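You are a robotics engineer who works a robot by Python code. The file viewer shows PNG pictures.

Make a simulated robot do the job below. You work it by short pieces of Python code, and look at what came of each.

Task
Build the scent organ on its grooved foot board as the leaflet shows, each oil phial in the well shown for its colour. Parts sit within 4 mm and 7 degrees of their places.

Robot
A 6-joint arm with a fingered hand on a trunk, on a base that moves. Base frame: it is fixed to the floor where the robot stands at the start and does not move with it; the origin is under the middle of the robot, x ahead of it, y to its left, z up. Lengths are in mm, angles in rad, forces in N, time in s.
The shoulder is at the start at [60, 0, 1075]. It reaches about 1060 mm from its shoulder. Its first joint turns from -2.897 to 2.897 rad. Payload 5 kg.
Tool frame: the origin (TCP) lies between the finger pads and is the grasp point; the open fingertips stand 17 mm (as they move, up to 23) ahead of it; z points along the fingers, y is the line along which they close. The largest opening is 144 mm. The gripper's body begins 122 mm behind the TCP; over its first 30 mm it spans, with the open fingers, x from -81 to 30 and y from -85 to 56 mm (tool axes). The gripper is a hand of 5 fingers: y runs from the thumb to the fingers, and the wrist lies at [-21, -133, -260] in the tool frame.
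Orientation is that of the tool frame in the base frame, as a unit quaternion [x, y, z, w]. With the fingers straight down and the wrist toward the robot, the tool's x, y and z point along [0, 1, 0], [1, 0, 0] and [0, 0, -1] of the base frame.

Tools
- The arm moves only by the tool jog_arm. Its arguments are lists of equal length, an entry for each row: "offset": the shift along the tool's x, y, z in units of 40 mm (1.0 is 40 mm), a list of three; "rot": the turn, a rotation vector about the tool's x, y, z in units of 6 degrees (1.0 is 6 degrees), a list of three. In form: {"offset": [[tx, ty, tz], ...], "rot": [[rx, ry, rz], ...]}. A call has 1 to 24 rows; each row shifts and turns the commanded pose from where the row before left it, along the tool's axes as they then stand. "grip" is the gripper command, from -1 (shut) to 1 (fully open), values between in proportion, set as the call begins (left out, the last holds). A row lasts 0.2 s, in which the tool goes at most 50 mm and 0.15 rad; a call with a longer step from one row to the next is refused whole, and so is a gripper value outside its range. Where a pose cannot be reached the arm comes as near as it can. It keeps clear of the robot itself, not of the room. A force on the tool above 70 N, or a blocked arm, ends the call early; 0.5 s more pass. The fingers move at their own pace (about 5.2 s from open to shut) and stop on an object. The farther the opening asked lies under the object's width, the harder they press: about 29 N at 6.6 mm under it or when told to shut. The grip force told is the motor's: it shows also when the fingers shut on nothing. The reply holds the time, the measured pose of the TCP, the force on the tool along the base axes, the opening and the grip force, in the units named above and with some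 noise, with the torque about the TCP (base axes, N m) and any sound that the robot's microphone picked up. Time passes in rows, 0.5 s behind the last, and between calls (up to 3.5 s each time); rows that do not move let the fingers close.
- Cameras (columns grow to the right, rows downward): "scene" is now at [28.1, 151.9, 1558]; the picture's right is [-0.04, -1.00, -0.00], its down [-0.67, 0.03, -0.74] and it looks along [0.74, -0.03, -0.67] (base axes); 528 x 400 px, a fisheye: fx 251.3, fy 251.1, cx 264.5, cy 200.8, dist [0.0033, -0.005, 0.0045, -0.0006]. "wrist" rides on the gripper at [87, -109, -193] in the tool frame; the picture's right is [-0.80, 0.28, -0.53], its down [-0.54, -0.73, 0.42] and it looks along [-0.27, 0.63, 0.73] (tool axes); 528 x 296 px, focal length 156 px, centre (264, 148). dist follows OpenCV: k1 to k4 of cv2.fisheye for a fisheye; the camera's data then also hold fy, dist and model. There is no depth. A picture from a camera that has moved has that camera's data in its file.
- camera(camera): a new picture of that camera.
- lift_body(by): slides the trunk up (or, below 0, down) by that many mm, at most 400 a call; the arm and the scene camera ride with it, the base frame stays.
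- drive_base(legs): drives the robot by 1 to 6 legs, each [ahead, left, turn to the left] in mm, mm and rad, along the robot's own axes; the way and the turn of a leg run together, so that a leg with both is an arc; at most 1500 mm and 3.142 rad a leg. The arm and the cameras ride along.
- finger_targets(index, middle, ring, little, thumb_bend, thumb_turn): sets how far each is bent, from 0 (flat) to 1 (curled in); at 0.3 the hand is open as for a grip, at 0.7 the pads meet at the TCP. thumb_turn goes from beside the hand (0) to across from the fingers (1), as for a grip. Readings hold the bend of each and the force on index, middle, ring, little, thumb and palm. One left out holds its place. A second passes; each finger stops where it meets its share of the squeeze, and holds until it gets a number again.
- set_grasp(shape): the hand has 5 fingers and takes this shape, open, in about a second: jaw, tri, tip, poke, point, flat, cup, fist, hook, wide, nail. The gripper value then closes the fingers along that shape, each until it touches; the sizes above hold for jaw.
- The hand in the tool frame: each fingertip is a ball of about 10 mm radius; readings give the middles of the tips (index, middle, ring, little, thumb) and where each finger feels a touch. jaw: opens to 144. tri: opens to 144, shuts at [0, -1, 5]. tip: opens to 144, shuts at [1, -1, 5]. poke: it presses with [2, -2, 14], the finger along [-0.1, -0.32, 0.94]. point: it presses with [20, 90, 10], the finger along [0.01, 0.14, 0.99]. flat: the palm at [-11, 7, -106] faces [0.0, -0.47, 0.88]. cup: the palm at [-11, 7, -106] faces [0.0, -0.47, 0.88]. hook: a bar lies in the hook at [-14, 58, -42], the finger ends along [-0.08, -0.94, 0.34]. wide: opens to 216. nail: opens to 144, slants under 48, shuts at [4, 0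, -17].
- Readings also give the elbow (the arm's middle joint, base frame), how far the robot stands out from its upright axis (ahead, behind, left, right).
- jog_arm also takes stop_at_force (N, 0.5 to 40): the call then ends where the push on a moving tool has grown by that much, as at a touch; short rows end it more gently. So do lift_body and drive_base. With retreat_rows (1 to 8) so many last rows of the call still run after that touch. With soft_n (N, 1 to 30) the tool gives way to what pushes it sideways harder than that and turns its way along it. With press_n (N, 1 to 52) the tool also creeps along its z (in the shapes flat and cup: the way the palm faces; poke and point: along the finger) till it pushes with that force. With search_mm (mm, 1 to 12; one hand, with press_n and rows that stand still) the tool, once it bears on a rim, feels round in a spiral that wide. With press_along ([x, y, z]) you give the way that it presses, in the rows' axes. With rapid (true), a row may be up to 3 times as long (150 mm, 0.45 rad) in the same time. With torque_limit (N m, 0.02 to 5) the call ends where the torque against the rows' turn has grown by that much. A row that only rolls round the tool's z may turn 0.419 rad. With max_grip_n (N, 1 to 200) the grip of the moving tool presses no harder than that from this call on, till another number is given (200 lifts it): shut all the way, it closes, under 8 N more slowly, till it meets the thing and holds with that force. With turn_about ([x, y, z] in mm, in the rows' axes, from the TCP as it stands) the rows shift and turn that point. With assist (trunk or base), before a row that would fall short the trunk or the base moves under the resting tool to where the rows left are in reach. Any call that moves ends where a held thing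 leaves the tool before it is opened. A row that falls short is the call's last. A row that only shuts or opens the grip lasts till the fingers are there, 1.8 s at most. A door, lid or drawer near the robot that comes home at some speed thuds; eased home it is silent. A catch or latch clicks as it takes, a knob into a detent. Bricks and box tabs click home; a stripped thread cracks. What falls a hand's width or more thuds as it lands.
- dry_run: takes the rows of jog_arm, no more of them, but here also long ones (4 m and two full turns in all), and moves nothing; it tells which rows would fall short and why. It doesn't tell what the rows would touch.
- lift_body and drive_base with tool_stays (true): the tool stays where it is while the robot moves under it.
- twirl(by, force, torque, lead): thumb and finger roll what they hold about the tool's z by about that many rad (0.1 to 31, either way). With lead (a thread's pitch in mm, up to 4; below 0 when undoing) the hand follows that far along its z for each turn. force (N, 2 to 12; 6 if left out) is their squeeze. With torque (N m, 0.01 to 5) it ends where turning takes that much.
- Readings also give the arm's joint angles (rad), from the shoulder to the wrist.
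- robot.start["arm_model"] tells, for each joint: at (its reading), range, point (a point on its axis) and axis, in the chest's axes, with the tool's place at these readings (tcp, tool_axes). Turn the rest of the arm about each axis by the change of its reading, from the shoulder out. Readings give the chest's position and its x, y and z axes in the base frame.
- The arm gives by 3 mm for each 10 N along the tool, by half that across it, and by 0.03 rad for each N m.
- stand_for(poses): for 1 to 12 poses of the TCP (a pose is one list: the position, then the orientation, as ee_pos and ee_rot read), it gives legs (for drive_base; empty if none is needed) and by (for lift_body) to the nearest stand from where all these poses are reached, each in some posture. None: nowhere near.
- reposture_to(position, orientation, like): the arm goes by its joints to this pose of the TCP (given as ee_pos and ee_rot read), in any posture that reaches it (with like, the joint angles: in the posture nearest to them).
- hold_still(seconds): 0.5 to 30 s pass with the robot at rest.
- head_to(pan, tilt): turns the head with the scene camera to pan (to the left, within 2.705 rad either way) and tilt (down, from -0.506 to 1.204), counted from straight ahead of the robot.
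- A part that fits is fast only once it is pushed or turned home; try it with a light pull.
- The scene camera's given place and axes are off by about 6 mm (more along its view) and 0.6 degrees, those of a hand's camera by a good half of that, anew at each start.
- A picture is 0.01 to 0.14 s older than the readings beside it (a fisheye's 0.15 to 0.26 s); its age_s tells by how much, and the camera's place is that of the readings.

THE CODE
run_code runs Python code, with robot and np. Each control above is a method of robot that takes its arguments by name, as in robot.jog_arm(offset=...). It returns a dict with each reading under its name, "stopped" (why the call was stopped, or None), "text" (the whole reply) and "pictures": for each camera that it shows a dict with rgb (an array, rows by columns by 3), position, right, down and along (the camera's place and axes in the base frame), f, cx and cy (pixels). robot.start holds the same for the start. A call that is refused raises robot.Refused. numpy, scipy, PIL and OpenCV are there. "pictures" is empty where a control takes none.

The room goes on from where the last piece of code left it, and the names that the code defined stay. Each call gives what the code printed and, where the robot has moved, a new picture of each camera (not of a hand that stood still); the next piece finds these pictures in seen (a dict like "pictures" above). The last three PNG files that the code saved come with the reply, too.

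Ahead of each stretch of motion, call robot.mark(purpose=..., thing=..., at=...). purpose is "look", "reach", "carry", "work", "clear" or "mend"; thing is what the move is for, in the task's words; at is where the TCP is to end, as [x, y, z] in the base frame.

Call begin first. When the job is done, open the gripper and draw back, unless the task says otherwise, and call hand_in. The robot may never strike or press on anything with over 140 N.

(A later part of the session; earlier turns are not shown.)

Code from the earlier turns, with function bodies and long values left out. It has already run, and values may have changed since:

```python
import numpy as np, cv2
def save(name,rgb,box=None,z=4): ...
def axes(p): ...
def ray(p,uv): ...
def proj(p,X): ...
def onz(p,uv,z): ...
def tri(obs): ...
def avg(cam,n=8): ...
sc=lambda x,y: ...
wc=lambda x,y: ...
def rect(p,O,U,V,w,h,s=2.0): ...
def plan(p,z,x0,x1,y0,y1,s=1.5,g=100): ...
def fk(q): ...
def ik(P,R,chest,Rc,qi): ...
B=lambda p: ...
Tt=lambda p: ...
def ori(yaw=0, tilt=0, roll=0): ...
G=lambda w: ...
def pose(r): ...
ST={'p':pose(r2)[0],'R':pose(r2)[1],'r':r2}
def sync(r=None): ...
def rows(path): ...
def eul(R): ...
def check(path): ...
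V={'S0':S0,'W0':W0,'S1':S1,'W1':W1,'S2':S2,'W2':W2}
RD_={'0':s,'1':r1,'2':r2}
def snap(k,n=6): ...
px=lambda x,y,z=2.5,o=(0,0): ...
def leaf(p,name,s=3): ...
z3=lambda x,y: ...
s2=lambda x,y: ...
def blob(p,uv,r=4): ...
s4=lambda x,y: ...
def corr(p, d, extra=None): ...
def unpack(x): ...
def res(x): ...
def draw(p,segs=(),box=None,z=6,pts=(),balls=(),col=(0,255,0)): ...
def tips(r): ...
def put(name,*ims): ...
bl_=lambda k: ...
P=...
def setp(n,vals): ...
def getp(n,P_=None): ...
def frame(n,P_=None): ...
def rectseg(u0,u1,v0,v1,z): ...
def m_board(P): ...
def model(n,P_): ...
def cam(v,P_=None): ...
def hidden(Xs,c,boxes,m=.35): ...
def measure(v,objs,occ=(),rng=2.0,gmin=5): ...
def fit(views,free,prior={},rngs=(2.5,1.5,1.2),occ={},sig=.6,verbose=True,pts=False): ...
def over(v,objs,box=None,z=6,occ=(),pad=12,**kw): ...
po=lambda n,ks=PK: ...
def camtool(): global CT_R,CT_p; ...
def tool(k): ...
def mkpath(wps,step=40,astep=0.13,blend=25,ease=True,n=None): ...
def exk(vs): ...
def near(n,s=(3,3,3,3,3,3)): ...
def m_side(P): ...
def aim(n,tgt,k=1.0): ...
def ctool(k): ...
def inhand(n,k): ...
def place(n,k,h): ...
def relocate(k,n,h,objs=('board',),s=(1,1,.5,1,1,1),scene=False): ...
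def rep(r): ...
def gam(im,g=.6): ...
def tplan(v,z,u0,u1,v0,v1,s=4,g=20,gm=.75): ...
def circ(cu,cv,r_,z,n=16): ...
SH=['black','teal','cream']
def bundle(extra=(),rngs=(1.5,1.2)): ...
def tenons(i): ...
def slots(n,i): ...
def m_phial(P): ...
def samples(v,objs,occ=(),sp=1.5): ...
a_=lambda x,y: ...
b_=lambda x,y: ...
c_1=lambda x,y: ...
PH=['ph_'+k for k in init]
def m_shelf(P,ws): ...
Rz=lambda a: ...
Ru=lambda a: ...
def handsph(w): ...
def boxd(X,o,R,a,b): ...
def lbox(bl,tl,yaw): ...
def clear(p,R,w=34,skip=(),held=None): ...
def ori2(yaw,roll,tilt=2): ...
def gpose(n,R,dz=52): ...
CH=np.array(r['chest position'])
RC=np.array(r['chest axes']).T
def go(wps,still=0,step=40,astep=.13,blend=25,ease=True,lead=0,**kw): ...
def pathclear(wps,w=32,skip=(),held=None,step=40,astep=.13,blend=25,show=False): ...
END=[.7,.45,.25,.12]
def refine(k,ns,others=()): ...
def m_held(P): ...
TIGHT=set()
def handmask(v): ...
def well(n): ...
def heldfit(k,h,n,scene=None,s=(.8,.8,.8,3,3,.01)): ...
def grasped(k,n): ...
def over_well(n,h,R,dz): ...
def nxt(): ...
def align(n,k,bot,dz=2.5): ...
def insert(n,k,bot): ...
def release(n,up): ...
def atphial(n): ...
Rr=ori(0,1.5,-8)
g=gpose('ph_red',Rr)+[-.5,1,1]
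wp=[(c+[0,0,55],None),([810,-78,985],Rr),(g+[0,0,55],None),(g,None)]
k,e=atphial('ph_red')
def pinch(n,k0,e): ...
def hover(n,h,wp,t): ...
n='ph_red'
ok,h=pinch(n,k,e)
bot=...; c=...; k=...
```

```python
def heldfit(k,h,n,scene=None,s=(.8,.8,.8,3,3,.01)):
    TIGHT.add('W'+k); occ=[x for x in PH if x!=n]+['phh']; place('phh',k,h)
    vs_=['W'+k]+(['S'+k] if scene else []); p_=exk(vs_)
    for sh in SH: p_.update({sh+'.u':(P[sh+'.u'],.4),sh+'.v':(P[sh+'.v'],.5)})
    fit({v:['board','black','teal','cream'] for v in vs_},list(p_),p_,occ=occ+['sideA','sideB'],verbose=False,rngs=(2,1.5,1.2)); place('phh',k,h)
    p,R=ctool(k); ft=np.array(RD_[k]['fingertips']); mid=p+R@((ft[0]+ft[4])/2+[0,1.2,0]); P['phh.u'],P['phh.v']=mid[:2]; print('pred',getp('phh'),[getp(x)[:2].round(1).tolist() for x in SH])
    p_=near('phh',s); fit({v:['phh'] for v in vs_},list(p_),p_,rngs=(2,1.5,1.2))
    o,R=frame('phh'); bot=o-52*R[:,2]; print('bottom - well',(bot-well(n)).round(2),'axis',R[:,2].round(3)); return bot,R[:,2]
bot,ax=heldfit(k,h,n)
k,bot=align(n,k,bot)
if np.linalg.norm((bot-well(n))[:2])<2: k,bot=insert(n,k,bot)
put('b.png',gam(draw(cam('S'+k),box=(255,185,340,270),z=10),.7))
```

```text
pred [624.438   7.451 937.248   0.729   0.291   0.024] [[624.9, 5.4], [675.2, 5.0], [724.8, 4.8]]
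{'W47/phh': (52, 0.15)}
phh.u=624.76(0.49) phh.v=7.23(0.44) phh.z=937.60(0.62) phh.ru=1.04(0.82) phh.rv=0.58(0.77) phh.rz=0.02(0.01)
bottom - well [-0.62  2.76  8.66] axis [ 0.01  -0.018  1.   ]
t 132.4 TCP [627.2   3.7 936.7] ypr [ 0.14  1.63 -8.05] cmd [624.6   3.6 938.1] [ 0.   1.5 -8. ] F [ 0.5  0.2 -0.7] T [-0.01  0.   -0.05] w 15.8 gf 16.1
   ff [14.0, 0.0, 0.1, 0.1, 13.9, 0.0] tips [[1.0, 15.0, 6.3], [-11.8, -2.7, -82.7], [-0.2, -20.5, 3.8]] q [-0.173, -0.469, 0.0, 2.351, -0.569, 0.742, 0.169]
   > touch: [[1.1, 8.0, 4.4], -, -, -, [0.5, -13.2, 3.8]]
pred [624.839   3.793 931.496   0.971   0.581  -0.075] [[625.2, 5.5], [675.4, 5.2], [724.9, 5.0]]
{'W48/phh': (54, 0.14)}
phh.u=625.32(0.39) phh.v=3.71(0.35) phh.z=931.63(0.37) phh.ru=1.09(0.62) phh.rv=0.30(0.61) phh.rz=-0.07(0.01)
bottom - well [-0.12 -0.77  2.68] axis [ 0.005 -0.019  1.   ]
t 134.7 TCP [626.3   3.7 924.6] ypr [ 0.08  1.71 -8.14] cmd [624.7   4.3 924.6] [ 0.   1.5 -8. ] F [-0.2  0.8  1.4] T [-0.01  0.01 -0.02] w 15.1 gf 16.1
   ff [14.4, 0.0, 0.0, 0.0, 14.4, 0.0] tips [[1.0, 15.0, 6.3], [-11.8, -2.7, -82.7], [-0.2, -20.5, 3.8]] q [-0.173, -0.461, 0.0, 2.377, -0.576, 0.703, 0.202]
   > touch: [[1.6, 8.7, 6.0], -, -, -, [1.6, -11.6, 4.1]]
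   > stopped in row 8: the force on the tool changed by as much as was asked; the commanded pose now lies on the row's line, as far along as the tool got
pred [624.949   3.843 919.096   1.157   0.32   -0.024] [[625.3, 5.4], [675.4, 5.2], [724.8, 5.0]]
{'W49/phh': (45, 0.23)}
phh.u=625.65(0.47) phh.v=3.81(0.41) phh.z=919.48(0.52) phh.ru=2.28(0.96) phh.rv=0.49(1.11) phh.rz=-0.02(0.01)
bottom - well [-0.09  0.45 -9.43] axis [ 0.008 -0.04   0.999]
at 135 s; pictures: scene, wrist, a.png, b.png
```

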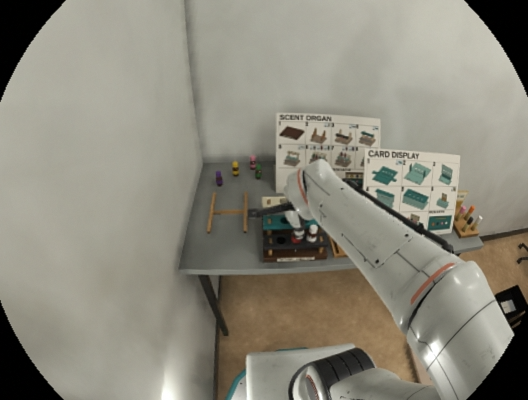

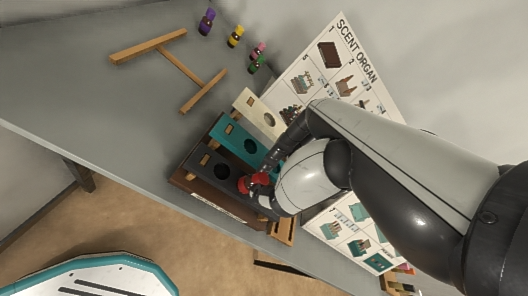

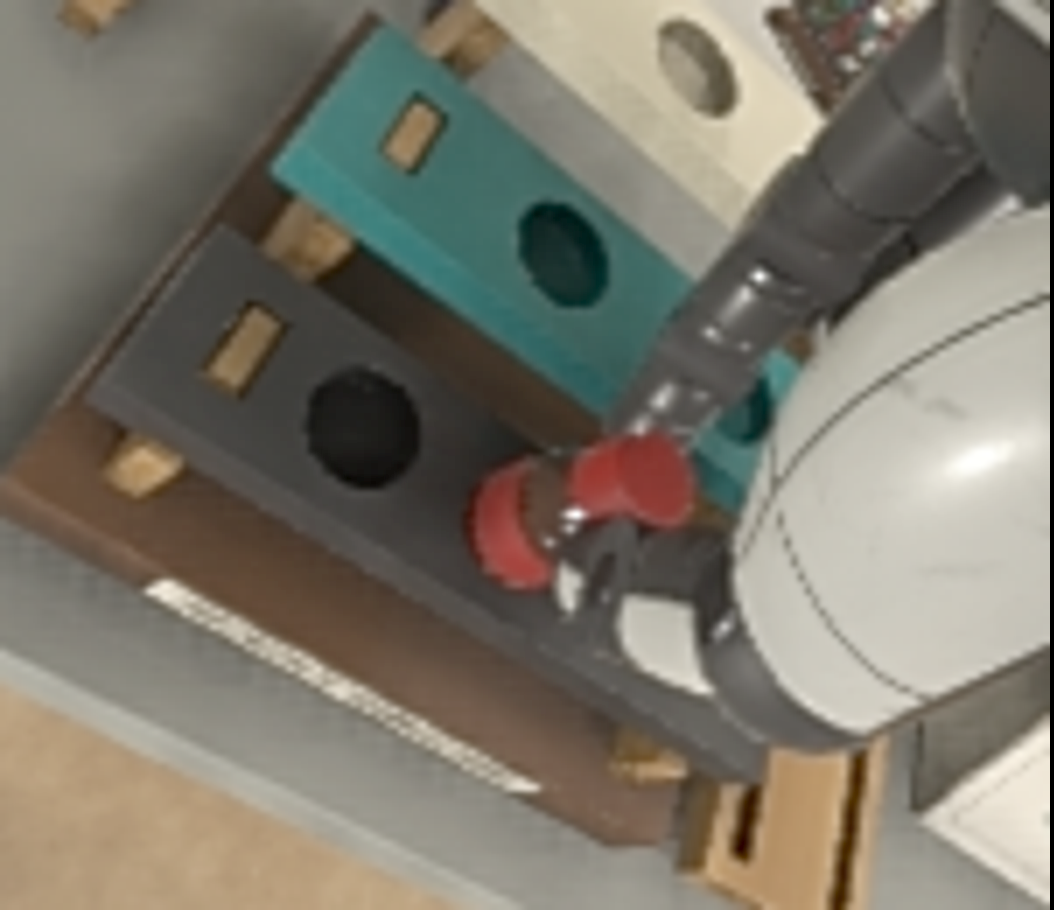

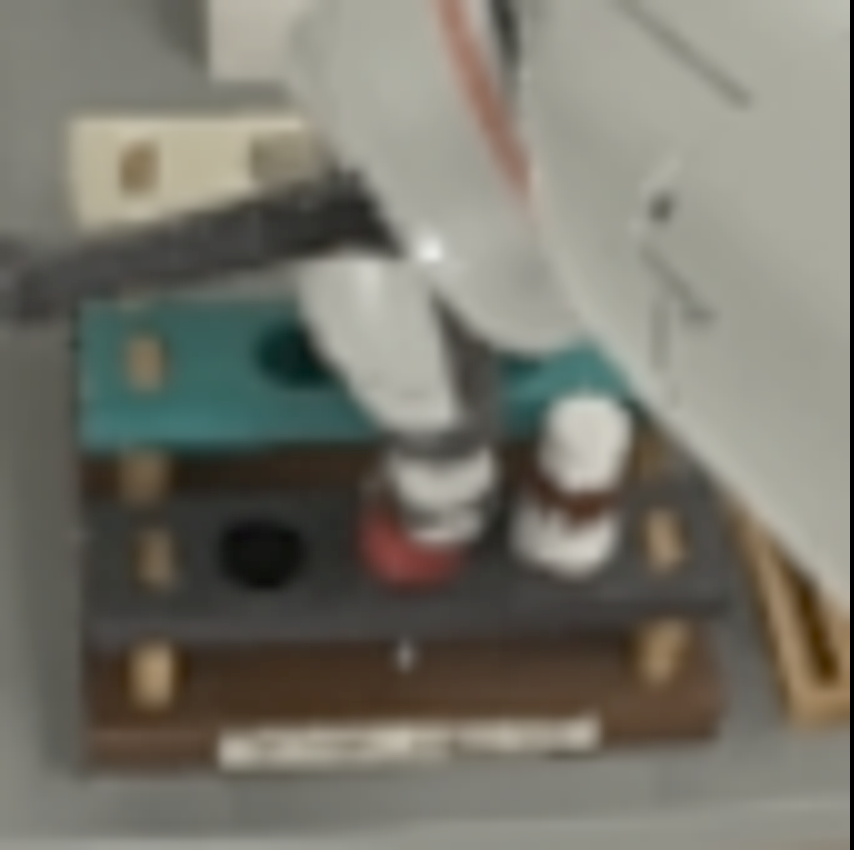

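```python
def search(n,ys,ros,w=55,top=8):
    out=[]
    for y in ys:
        for ro in ros:
            R=ori(y,1.5,ro); p=gpose(n,R); cl=min(clear(p+[0,0,h_],R,w,[n])[0] for h_ in (0,20,45,80))
            if cl[0]>3:
                q,e,_=ik(B(p+[0,0,60]),R,CH,RC,[-.3,.5,0,1.5,-.6,.7,.4])
                if e<.5: out.append((cl,y,ro,q.round(2).tolist(),clear(p,R,w,[n])[:3]))
    for o in sorted(out,reverse=True)[:top]: print(n,o)
setp('ph_red',np.r_[well('ph_red')-[0,0,9.4],0,0,0])
search('ph_green',range(-40,70,8),range(-36,1,4),top=12)
```

```text
ph_green ((20.3, 'ph_pink'), 48, -20, [-0.12, 0.61, 0.0, 1.14, 0.11, 0.81, -1.22], [(20.3, 'ph_pink'), (21.3, 'scent'), (24.4, 'ph_yellow')])
ph_green ((20.3, 'ph_pink'), 48, -24, [-0.14, 0.57, 0.0, 1.21, 0.08, 0.71, -1.18], [(20.3, 'ph_pink'), (22.5, 'ph_yellow'), (23.2, 'scent')])
ph_green ((20.3, 'ph_pink'), 48, -28, [-0.16, 0.54, 0.0, 1.27, 0.03, 0.61, -1.12], [(20.3, 'ph_pink'), (20.5, 'ph_yellow'), (24.5, 'scent')])
ph_green ((19.1, 'scent'), 48, -16, [-0.1, 0.65, 0.0, 1.06, 0.13, 0.92, -1.25], [(19.1, 'scent'), (20.3, 'ph_pink'), (26.0, 'ph_yellow')])
ph_green ((18.6, 'ph_yellow'), 48, -32, [-0.18, 0.51, 0.0, 1.34, -0.04, 0.52, -1.04], [(18.6, 'ph_yellow'), (20.3, 'ph_pink'), (25.5, 'scent')])
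ph_green ((18.5, 'ph_yellow'), 56, -32, [-0.14, 0.51, 0.0, 1.33, 0.24, 0.57, -1.43], [(18.5, 'ph_yellow'), (19.7, 'scent'), (24.9, 'ph_pink')])
ph_green ((18.2, 'scent'), 56, -28, [-0.12, 0.55, 0.0, 1.26, 0.24, 0.68, -1.45], [(18.3, 'scent'), (19.9, 'ph_yellow'), (24.9, 'ph_pink')])
ph_green ((17.0, 'ph_yellow'), 56, -36, [-0.16, 0.48, 0.0, 1.4, 0.23, 0.46, -1.4], [(17.0, 'ph_yellow'), (21.1, 'scent'), (24.9, 'ph_pink')])
ph_green ((16.8, 'scent'), 56, -24, [-0.1, 0.59, 0.0, 1.18, 0.23, 0.79, -1.46], [(16.8, 'scent'), (21.0, 'ph_yellow'), (24.9, 'ph_pink')])
ph_green ((16.8, 'ph_yellow'), 48, -36, [-0.2, 0.49, 0.0, 1.39, -0.14, 0.43, -0.93], [(16.8, 'ph_yellow'), (20.3, 'ph_pink'), (26.6, 'scent')])
ph_green ((16.3, 'ph_pink'), 40, -36, [-0.25, 0.51, 0.0, 1.36, -0.51, 0.48, -0.5], [(16.3, 'ph_pink'), (18.2, 'ph_yellow'), (33.1, 'scent')])
ph_green ((16.1, 'ph_pink'), 40, -32, [-0.22, 0.52, 0.0, 1.32, -0.35, 0.54, -0.65], [(16.1, 'ph_pink'), (20.9, 'ph_yellow'), (31.9, 'scent')])
at 135 s; pictures: none, as the robot has not moved
```

```python
def release(n,up):
    robot.mark(purpose="clear",thing=n[3:]+" oil phial",at=B(up).round().tolist())
    r=go([],still=1,grip=G(55)); assert r['width']>48
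    setp(n,np.r_[well(n)-[0,0,9.4],0,0,0]); k=nxt(); snap(k,6); return k
def pathclear(wps,w=32,skip=(),held=None,step=40,astep=.13,blend=25,show=False):
    path=mkpath(wps,step/3,astep/3,blend,False); best={}
    for p,R in path:
        for d,k in clear(Tt(p),R,w,skip,held):
            if k not in best or d<best[k][0]: best[k]=(d,Tt(p).round().tolist())
    L=sorted([(d,k,p) for k,(d,p) in best.items()]); print(L[:4])
    q=np.array(ST['r']['joint angles']); mx=0; me=0; m5=9
    for p,R in path[2::3]+path[-1:]:
        q2,e,_=ik(p,R,CH,RC,q); mx=max(mx,np.abs(q2-q).max()); me=max(me,e); m5=min(m5,q2[5]); q=q2
    print('rows',len(path)//3,'max dq',round(mx,2),'err',round(me,1),'min q5',round(m5,2),q.round(2))
    return L[0][0] if me<.5 and mx<.6 else -1
c=Tt(ST['p']); n='ph_green'
Rg=ori(44,1.5,-24); g=gpose(n,Rg)+[-1,2,1]
wp=[(c+[0,0,55],None),([790,90,985],ori(20,1.5,-16)),(g+[-25,22,85],Rg),(g+[0,0,45],None),(g,None)]
assert pathclear(wp,w=56,skip=['ph_red',n])>12
k=release('ph_red',c+[0,0,55])
robot.mark(purpose="reach",thing="green oil phial",at=B(g).round().tolist())
r=go(wp,ease=([.3,.6],END),still=1)
k,e=atphial(n)
put('b.png',gam(draw(cam('S'+k),box=(205,140,340,270),z=7),.7))
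```

```text
[(17.9, 'teal', [625.0, 4.0, 938.0]), (19.2, 'ph_pink', [997.0, 109.0, 878.0]), (19.5, 'cream', [625.0, 4.0, 938.0]), (22.7, 'ph_yellow', [997.0, 109.0, 878.0])]
rows 13 max dq 0.17 err 0.0 min q5 0.54 [-0.16  0.6   0.    1.31  0.06  0.54 -1.02]
t 136.6 TCP [626.3   3.7 924.8] ypr [ 0.08  1.71 -8.14] cmd [624.7   4.3 924.6] [ 0.   1.5 -8. ] F [-0.6  0.2  1.1] T [ 0.03 -0.06  0.  ] w 57.8 gf 0.1
   ff [1.3, 0.1, 0.0, 0.0, 0.0, 0.0] tips [[0.0, 41.9, 5.3], [-13.7, -5.5, -66.4], [0.2, -39.3, 3.8]] q [-0.173, -0.461, 0.0, 2.377, -0.576, 0.703, 0.204]
   > mean force: [-0.17, 0.15, 1.05]
   > touch: [[4.9, 43.8, 18.1], -, -, -, -]
t 141.1 TCP [999.  107.7 879.2] ypr [ 43.76   1.4  -24.08] cmd [997.1 108.7 878.2] [ 44.    1.5 -24. ] F [ 0.8  0.3 -0.4] T [ 0.01 -0.    0.02] w 55.1 gf 0.1
   ff [0.1, 0.1, 0.1, 0.0, 0.0, 0.0] tips [[0.1, 37.8, 6.0], [-13.7, -5.5, -66.4], [0.2, -39.3, 3.8]] q [-0.161, 0.599, 0.0, 1.306, 0.044, 0.545, -1.009]
{'W51/ph_green': (69, 0.17)}
ph_green.u=999.73(0.37) ph_green.v=105.48(0.27) ph_green.z=820.86(0.10) ph_green.ru=-0.00(0.01) ph_green.rv=0.00(0.01) ph_green.rz=-0.00(0.01)
ctool [997.9 107.3 877.8] move by [ 1.29  0.12 -0.94]
at 141 s; pictures: scene, wrist, a.png, b.png
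```

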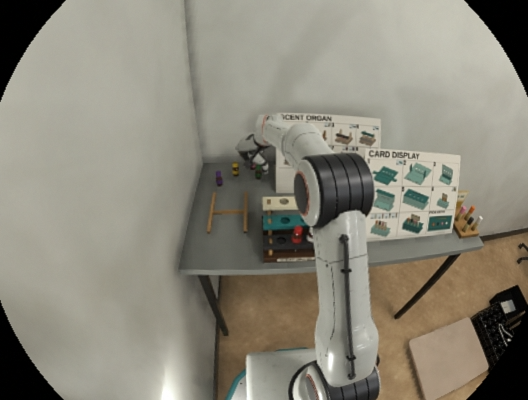

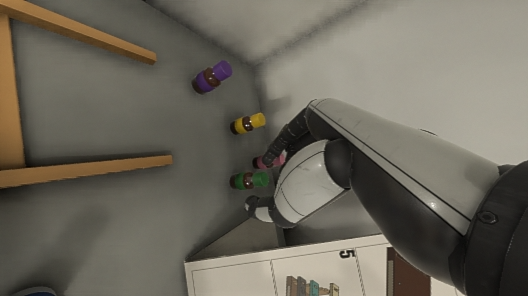

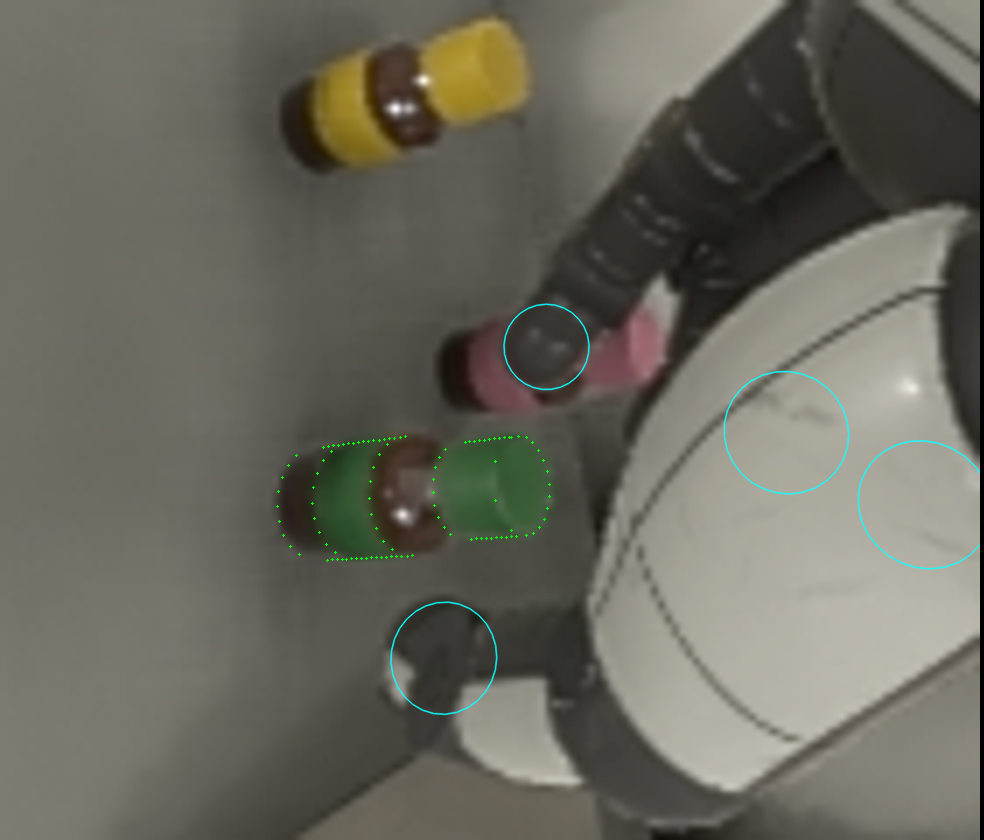

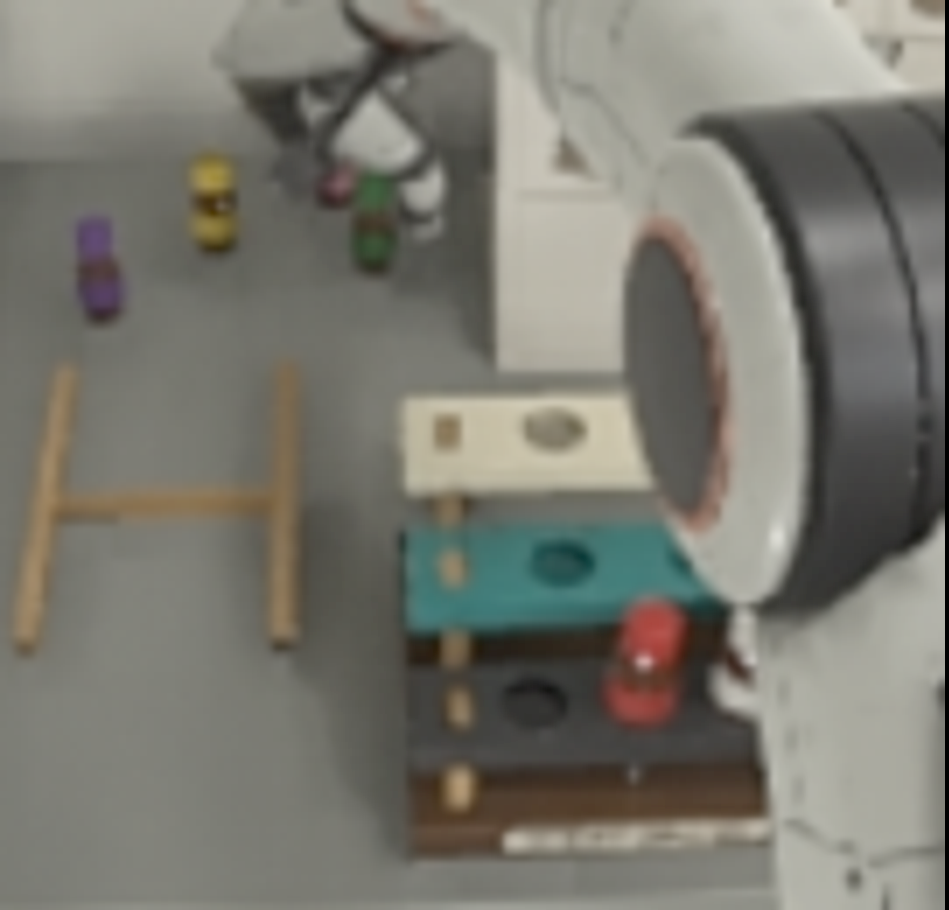

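```python
ok,h=pinch(n,k,e*[1,1,0])
if ok:
    Rp=ori(5,1.5,-24); t=over_well(n,h,Rp,10)+[-.5,.3,0]; c=Tt(ST['p'])
    wp=[(c+[0,0,50],None),(c+[-50,25,100],None),([790,100,1014],ori(22,1.5,-24)),([660,58,1012],Rp),(t+[0,0,35],None),(t,None)]
    assert pathclear(wp,w=16,held=n)>6
    k,bot,ax=hover(n,h,wp,t)
```

```text
t 143.3 TCP [999.  107.6 878.7] ypr [ 43.76   1.4  -24.08] cmd [997.1 108.7 878.2] [ 44.    1.5 -24. ] F [ 0.3 -0.1  0.2] T [ 0.01 -0.    0.  ] w 13.1 gf 15.9
   ff [15.2, 0.0, 0.0, 0.1, 15.2, 0.1] tips [[0.6, 15.5, 5.7], [-12.5, -5.5, -74.5], [-0.8, -21.1, 3.7]] q [-0.161, 0.599, 0.0, 1.306, 0.044, 0.545, -1.007]
   > mean force: [-0.08, -0.13, 0.02]
   > touch: [[0.8, 7.4, 5.3], -, -, -, [0.5, -13.0, 4.4]]
{'W52/ph_green': (62, 0.17)}
ph_green.u=998.76(0.77) ph_green.v=104.86(0.53) ph_green.z=820.78(0.66) ph_green.ru=-0.34(0.85) ph_green.rv=0.80(1.05) ph_green.rz=-0.00(0.01)
OK
[(8.0, 'black', [626.0, 52.0, 944.0]), (13.6, 'teal', [626.0, 52.0, 944.0]), (16.5, 'cream', [705.0, 73.0, 1013.0]), (20.7, 'ph_red', [626.0, 52.0, 957.0])]
rows 13 max dq 0.22 err 0.0 min q5 0.63 [-0.52 -0.37  0.    2.3  -1.09  1.01  0.47]
[(8.0, 'black', [626.0, 52.0, 944.0]), (13.6, 'teal', [626.0, 52.0, 944.0]), (16.5, 'cream', [705.0, 73.0, 1013.0]), (20.7, 'ph_red', [626.0, 52.0, 957.0])]
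rows 13 max dq 0.22 err 0.0 min q5 0.63 [-0.52 -0.37  0.    2.3  -1.09  1.01  0.47]
t 147.9 TCP [626.5  51.  944.2] ypr [  4.81   1.53 -23.99] cmd [625.9  52.1 944. ] [  5.    1.5 -24. ] F [-0.4  0.3  0. ] T [-0.03 -0.03  0.01] w 12.6 gf 16.0
   ff [15.2, 0.0, 0.0, 0.0, 15.2, 0.0] tips [[0.6, 15.5, 5.7], [-11.7, -2.9, -83.0], [-0.8, -21.1, 3.7]] q [-0.52, -0.361, 0.0, 2.29, -1.093, 1.014, 0.471]
   > touch: [[0.3, 7.3, 5.4], -, -, -, [1.4, -13.0, 3.7]]
pred [626.181  49.474 937.917  -0.291   0.769 -39.044] [[625.6, 5.3], [675.5, 4.4], [725.0, 5.3]]
{'W53/phh': (63, 0.18)}
phh.u=626.54(0.54) phh.v=49.39(0.56) phh.z=938.31(0.52) phh.ru=-0.25(0.88) phh.rv=1.25(1.00) phh.rz=-39.04(0.01)
bottom - well [-0.33  0.64  9.35] axis [ 0.02 -0.01  1.  ]
at 148 s; pictures: scene, wrist, a.png, b.png
```

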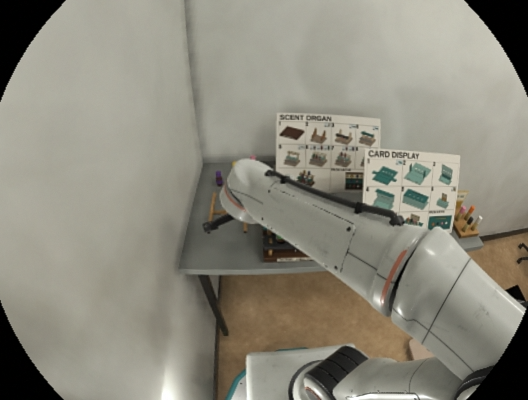

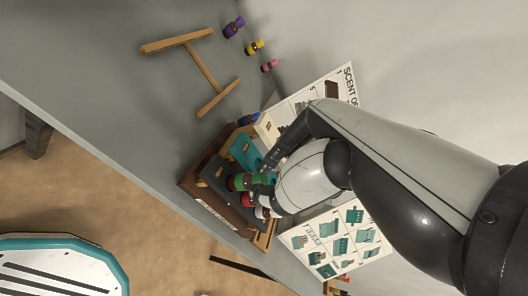

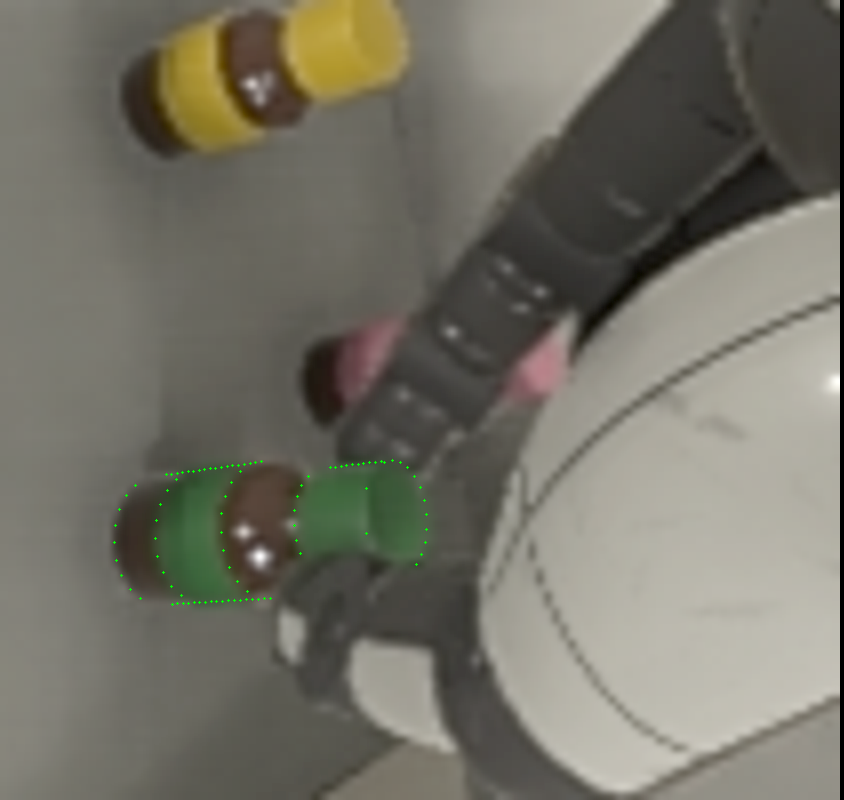

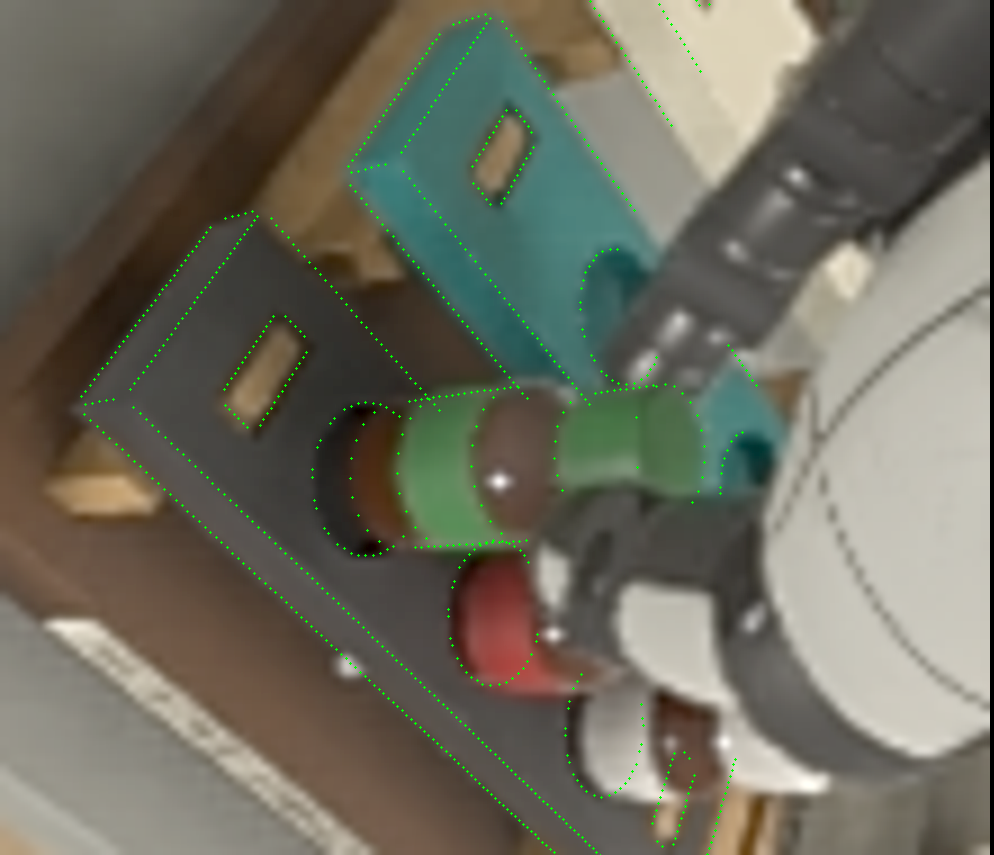

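```python
k,bot=align(n,k,bot)
if np.linalg.norm((bot-well(n))[:2])<2: k,bot=insert(n,k,bot)
setp(n,np.r_[well(n)-[0,0,9.4],0,0,0])
search('ph_purple',range(0,60,8),range(-16,13,4),top=6)
search('ph_pink',range(30,90,6),range(-52,-15,4),top=8)
```

```text
t 148.8 TCP [628.8  50.2 936.7] ypr [  4.81   1.53 -23.99] cmd [626.2  51.4 937.2] [  5.    1.5 -24. ] F [ 0.   0.6 -0.9] T [ 0.03 -0.03  0.02] w 12.6 gf 15.3
   ff [15.3, 0.1, 0.0, 0.1, 15.2, 0.0] tips [[0.6, 15.5, 5.7], [-11.7, -2.9, -83.0], [-0.8, -21.1, 3.7]] q [-0.515, -0.354, 0.0, 2.302, -1.098, 0.993, 0.492]
   > touch: [[0.5, 7.9, 5.7], -, -, -, [1.3, -13.3, 4.0]]
pred [627.019  47.977 931.186  -0.237   1.223 -39.012] [[625.8, 5.3], [675.6, 4.2], [725.0, 5.2]]
{'W54/phh': (64, 0.18)}
phh.u=627.36(0.43) phh.v=47.97(0.44) phh.z=931.25(0.35) phh.ru=-0.41(0.66) phh.rv=1.17(0.69) phh.rz=-39.01(0.01)
bottom - well [ 0.29 -1.01  2.3 ] axis [ 0.02  -0.007  1.   ]
t 151.0 TCP [627.3  52.9 924.5] ypr [  4.81   1.53 -23.99] cmd [625.9  52.4 924.5] [  5.    1.5 -24. ] F [-0.3 -0.   0.2] T [ 0.01 -0.01  0.02] w 12.6 gf 16.1
   ff [15.3, 0.0, 0.0, 0.1, 15.5, 0.0] tips [[0.6, 15.5, 5.7], [-11.7, -2.9, -83.0], [-0.8, -21.1, 3.7]] q [-0.52, -0.342, 0.0, 2.321, -1.114, 0.974, 0.532]
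   > touch: [[1.3, 7.9, 5.3], -, -, -, [0.4, -13.1, 3.8]]
   > stopped in row 8: the force on the tool changed by as much as was asked; the commanded pose now lies on the row's line, as far along as the tool got
pred [626.693  49.768 920.596  -0.443   1.165 -39.058] [[626.0, 5.3], [675.7, 4.1], [725.0, 5.2]]
{'W55/phh': (52, 0.15)}
phh.u=626.97(0.50) phh.v=49.66(0.52) phh.z=920.83(0.45) phh.ru=-0.94(0.96) phh.rv=0.78(1.16) phh.rz=-39.06(0.01)
bottom - well [-0.33  0.15 -8.13] axis [0.021 0.004 1.   ]
ph_purple ((39.9, 'left'), 32, 0, [-0.3, 0.7, 0.0, 0.97, -0.04, 0.97, -0.61], [(39.9, 'left'), (40.7, 'ph_yellow'), (84.7, 'back')])
ph_purple ((37.0, 'ph_yellow'), 40, 4, [-0.25, 0.78, 0.0, 0.85, 0.1, 1.12, -0.87], [(37.0, 'ph_yellow'), (38.6, 'left'), (74.6, 'back')])
ph_purple ((36.3, 'left'), 40, 0, [-0.27, 0.74, 0.0, 0.9, 0.05, 1.05, -0.84], [(36.3, 'left'), (42.2, 'ph_yellow'), (79.5, 'back')])
ph_purple ((36.3, 'left'), 24, 0, [-0.32, 0.68, 0.0, 1.01, -0.16, 0.92, -0.37], [(36.3, 'left'), (38.6, 'ph_yellow'), (91.0, 'back')])
ph_purple ((36.1, 'ph_yellow'), 32, 4, [-0.27, 0.72, 0.0, 0.94, 0.04, 1.01, -0.66], [(36.1, 'ph_yellow'), (44.8, 'left'), (80.6, 'back')])
ph_purple ((34.5, 'ph_yellow'), 24, 4, [-0.3, 0.68, 0.0, 1.0, -0.06, 0.93, -0.43], [(34.5, 'ph_yellow'), (49.4, 'left'), (87.7, 'back')])
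ph_pink ((24.2, 'ph_yellow'), 60, -40, [-0.17, 0.68, 0.0, 1.12, 0.22, 0.51, -1.49], [(24.2, 'ph_yellow'), (24.6, 'back'), (50.1, 'scent')])
ph_pink ((23.3, 'back'), 66, -36, [-0.12, 0.73, 0.0, 1.01, 0.34, 0.71, -1.73], [(23.3, 'back'), (24.0, 'ph_yellow'), (39.5, 'scent')])
ph_pink ((22.4, 'back'), 60, -36, [-0.15, 0.72, 0.0, 1.04, 0.21, 0.63, -1.49], [(22.4, 'back'), (28.2, 'ph_yellow'), (48.9, 'scent')])
ph_pink ((21.4, 'back'), 54, -36, [-0.18, 0.71, 0.0, 1.04, 0.02, 0.59, -1.23], [(21.4, 'back'), (31.9, 'ph_yellow'), (54.3, 'scent')])
ph_pink ((21.3, 'back'), 54, -40, [-0.2, 0.68, 0.0, 1.12, -0.03, 0.48, -1.16], [(21.3, 'back'), (27.9, 'ph_yellow'), (56.0, 'scent')])
ph_pink ((21.3, 'back'), 54, -44, [-0.22, 0.65, 0.0, 1.19, -0.12, 0.37, -1.05], [(21.3, 'back'), (23.8, 'ph_yellow'), (57.8, 'scent')])
ph_pink ((21.1, 'ph_yellow'), 66, -40, [-0.14, 0.69, 0.0, 1.11, -2.44, -0.59, 1.67], [(21.1, 'ph_yellow'), (28.1, 'back'), (44.7, 'scent')])
ph_pink ((20.0, 'ph_yellow'), 60, -44, [-0.18, 0.65, 0.0, 1.2, 0.23, 0.39, -1.48], [(20.0, 'ph_yellow'), (24.6, 'back'), (51.4, 'scent')])
at 151 s; pictures: scene, wrist, a.png
```

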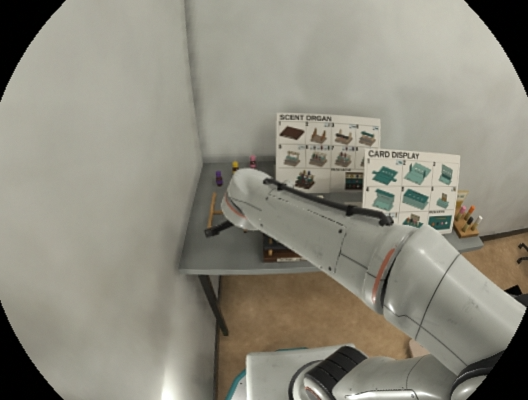

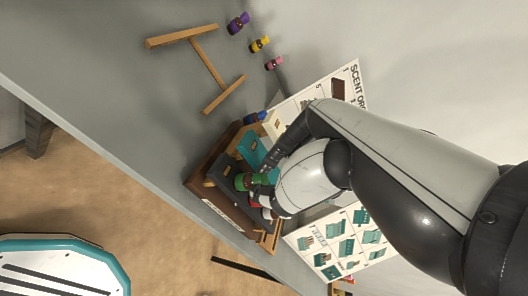

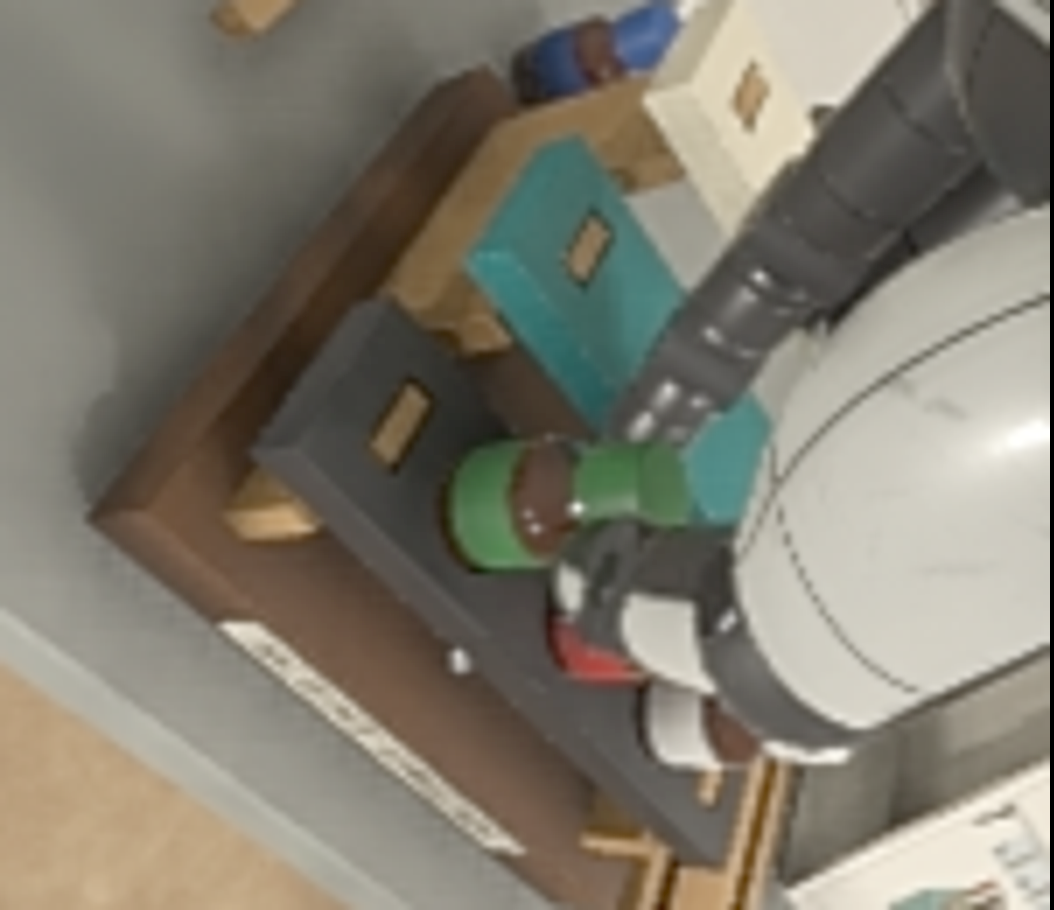

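```python
def release(n,up):
    robot.mark(purpose="clear",thing=n[3:]+" oil phial",at=B(up).round().tolist())
    r=go([],still=1,grip=G(36)); assert r['width']>29
    setp(n,np.r_[well(n)-[0,0,9.4],0,0,0]); k=nxt(); snap(k,6); return k
c=Tt(ST['p']); n='ph_purple'
Rg=ori(28,1.5,-1); g=gpose(n,Rg)+[-.5,1.5,1]
wp=[(c+[0,0,55],None),([740,130,980],ori(14,1.5,-12)),(g+[-15,-12,85],Rg),(g+[0,0,45],None),(g,None)]
assert pathclear(wp,w=56,skip=['ph_green',n])>12
k=release('ph_green',c+[0,0,55])
robot.mark(purpose="reach",thing="purple oil phial",at=B(g).round().tolist())
r=go(wp,ease=([.3,.6],END),still=1,grip=G(55))
k,e=atphial(n)
put('b.png',gam(draw(cam('S'+k),box=(205,140,340,270),z=7),.7))
```

```text
[(18.0, 'teal', [626.0, 52.0, 938.0]), (18.5, 'cream', [626.0, 52.0, 938.0]), (34.3, 'ph_red', [626.0, 52.0, 938.0]), (38.6, 'left', [961.0, 262.0, 891.0])]
rows 13 max dq 0.18 err 0.0 min q5 0.77 [-0.32  0.7   0.    1.11 -0.05  0.78 -0.46]
t 152.5 TCP [627.3  52.9 924.5] ypr [  4.81   1.53 -23.99] cmd [625.9  52.4 924.5] [  5.    1.5 -24. ] F [-0.5 -0.9  0.6] T [-0.01  0.07  0.04] w 38.7 gf 0.0
   ff [0.0, 0.1, 0.0, 0.0, 0.0, 0.0] tips [[-0.2, 28.7, 5.9], [-13.4, -5.1, -70.6], [0.4, -29.5, 4.5]] q [-0.52, -0.342, 0.0, 2.321, -1.112, 0.974, 0.532]
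   > mean force: [0.05, -0.2, 0.12]
t 156.9 TCP [961.8 261.4 880.5] ypr [27.51  1.43 -1.09] cmd [960.7 262.5 878.2] [28.   1.5 -1. ] F [0.6 0.8 0.3] T [ 0.02 -0.    0.02] w 54.8 gf 0.0
   ff [0.1, 0.0, 0.0, 0.0, 0.1, 0.1] tips [[0.3, 37.7, 5.4], [-12.4, -5.2, -66.4], [0.0, -39.5, 4.0]] q [-0.319, 0.696, 0.0, 1.108, -0.068, 0.782, -0.447]
{'W57/ph_purple': (63, 0.1)}
ph_purple.u=961.16(0.36) ph_purple.v=260.95(0.27) ph_purple.z=820.42(0.10) ph_purple.ru=0.00(0.01) ph_purple.rv=-0.00(0.01) ph_purple.rz=-0.00(0.01)
ctool [961.3 260.1 878.8] move by [ 1.02  0.67 -2.22]
at 157 s; pictures: scene, wrist, a.png, b.png
```

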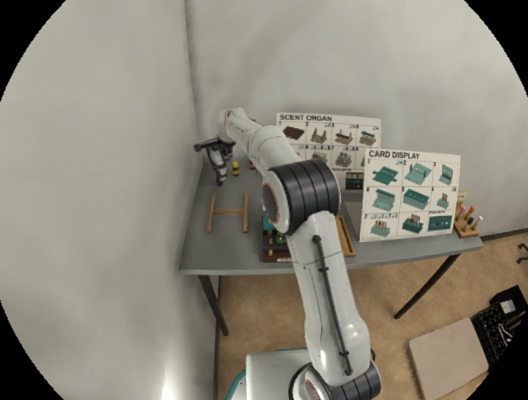

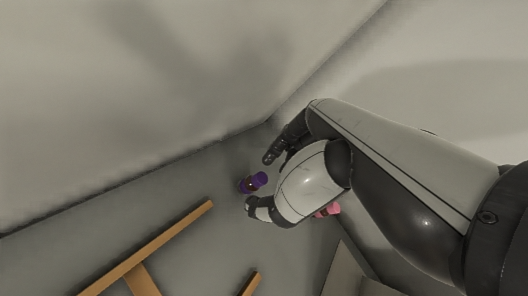

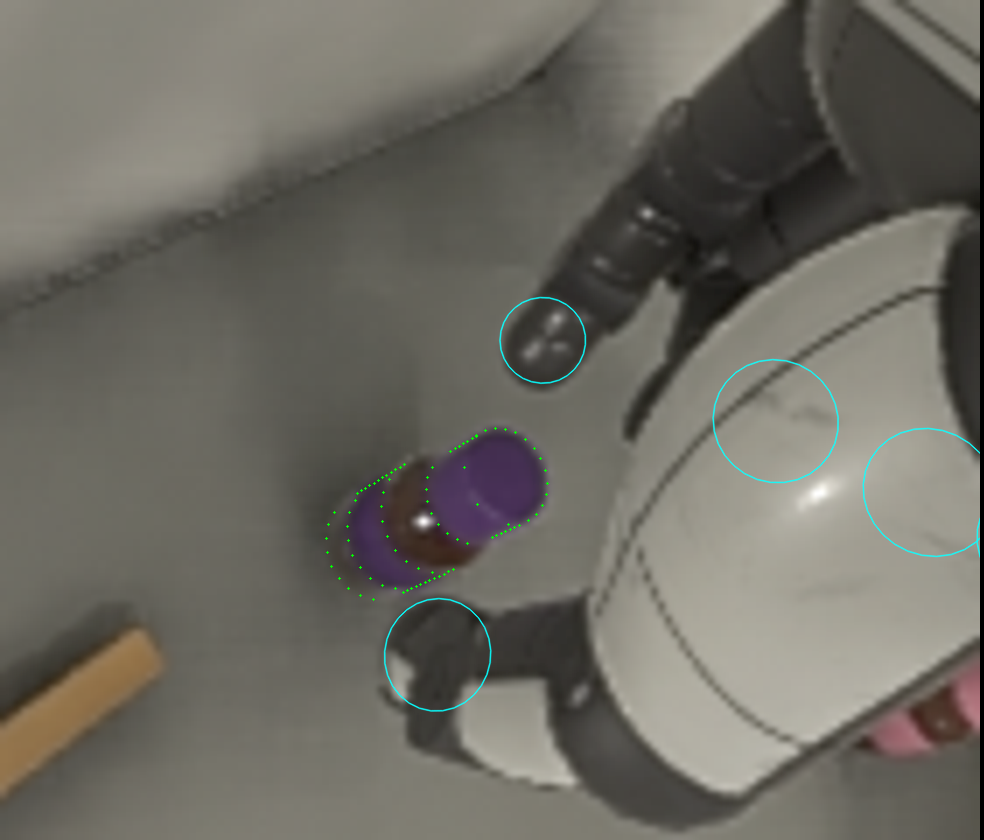

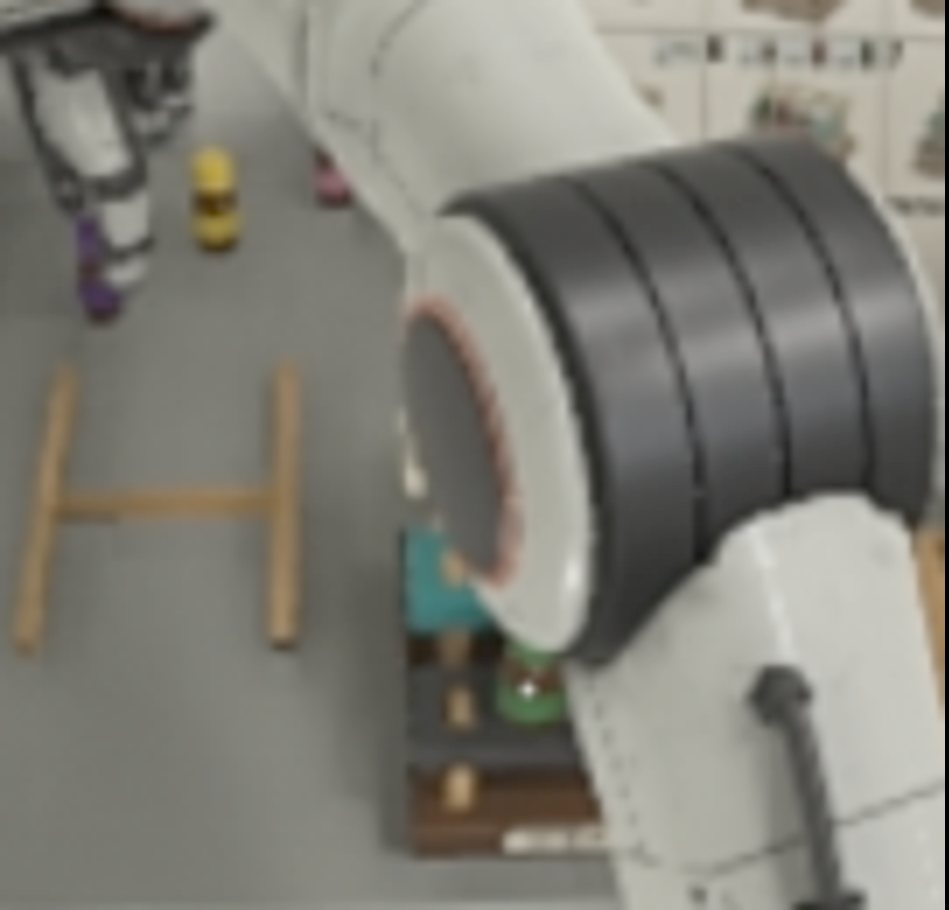

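```python
def hover(n,h,wp,t):
    assert pathclear(wp,w=16,held=n)>6
    robot.mark(purpose="carry",thing=n[3:]+" oil phial",at=B(t-[0,0,19]).round().tolist())
    r=go(wp,ease=([.2,.45,.75],END),still=1); k=nxt(); snap(k,12)
    bot,ax=heldfit(k,h,n)
    put('b.png',gam(over('W'+k,['phh','black','teal','cream'],box=(190,130,300,225),z=9),.7)); return k,bot,ax
ok,h=pinch(n,k,e*[1,1,.6])
if ok:
    Rp=ori(8,1.5,-1); t=over_well(n,h,Rp,10)+[-.5,.3,0]; c=Tt(ST['p'])
    wp=[(c+[0,0,50],None),(c+[-40,-35,100],None),([790,125,1014],ori(16,1.5,-1)),(t+[0,0,42],Rp),(t,None)]
    k,bot,ax=hover(n,h,wp,t)
```

```text
t 159.0 TCP [963.6 261.1 878.8] ypr [27.51  1.43 -1.09] cmd [961.7 263.1 876.9] [28.   1.5 -1. ] F [ 0.8  0.2 -0.5] T [-0.01 -0.02  0.03] w 16.9 gf 16.0
   ff [12.4, 0.0, 0.0, 0.0, 12.3, 0.1] tips [[1.3, 15.1, 5.0], [-11.9, -4.9, -70.7], [-0.1, -20.7, 3.8]] q [-0.318, 0.702, 0.0, 1.103, -0.068, 0.784, -0.447]
   > mean force: [0.15, 0.12, -0.24]
   > touch: [[2.3, 8.3, 6.1], -, -, -, [0.8, -13.3, 3.9]]
{'W58/ph_purple': (49, 0.11)}
ph_purple.u=960.50(0.73) ph_purple.v=261.73(0.71) ph_purple.z=820.38(0.68) ph_purple.ru=0.74(0.86) ph_purple.rv=-0.37(1.00) ph_purple.rz=-0.00(0.01)
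OK
[(9.3, 'teal', [676.0, 33.0, 975.0]), (13.0, 'cream', [676.0, 33.0, 975.0]), (26.4, 'ph_green', [676.0, 33.0, 975.0]), (31.7, 'ph_red', [676.0, 33.0, 975.0])]
rows 12 max dq 0.14 err 0.0 min q5 0.75 [-0.07 -0.33  0.    2.16 -0.15  0.75 -0.29]
t 163.5 TCP [677.3  32.4 976.5] ypr [ 8.11  1.6  -1.24] cmd [676.   33.  975.2] [ 8.   1.5 -1. ] F [-0.3  0.7 -0.6] T [ 0.    0.   -0.01] w 16.1 gf 16.5
   ff [14.4, 0.1, 0.0, 0.0, 14.5, 0.0] tips [[2.1, 14.1, 5.9], [-12.1, -2.3, -84.0], [-0.1, -20.7, 3.8]] q [-0.077, -0.332, 0.0, 2.15, -0.161, 0.757, -0.284]
   > touch: [[1.8, 8.6, 5.6], -, -, -, [1.2, -13.2, 3.6]]
pred [676.319  32.54  968.956   0.623  -0.505 -19.587] [[626.5, 5.8], [676.7, 4.6], [726.0, 4.8]]
{'W59/phh': (51, 0.13)}
phh.u=677.13(0.50) phh.v=33.06(0.35) phh.z=969.34(0.65) phh.ru=0.66(0.69) phh.rv=0.21(0.72) phh.rz=-19.59(0.01)
bottom - well [ 0.29 -0.84 10.51] axis [-0.    -0.012  1.   ]
at 164 s; pictures: scene, wrist, a.png, b.png
```

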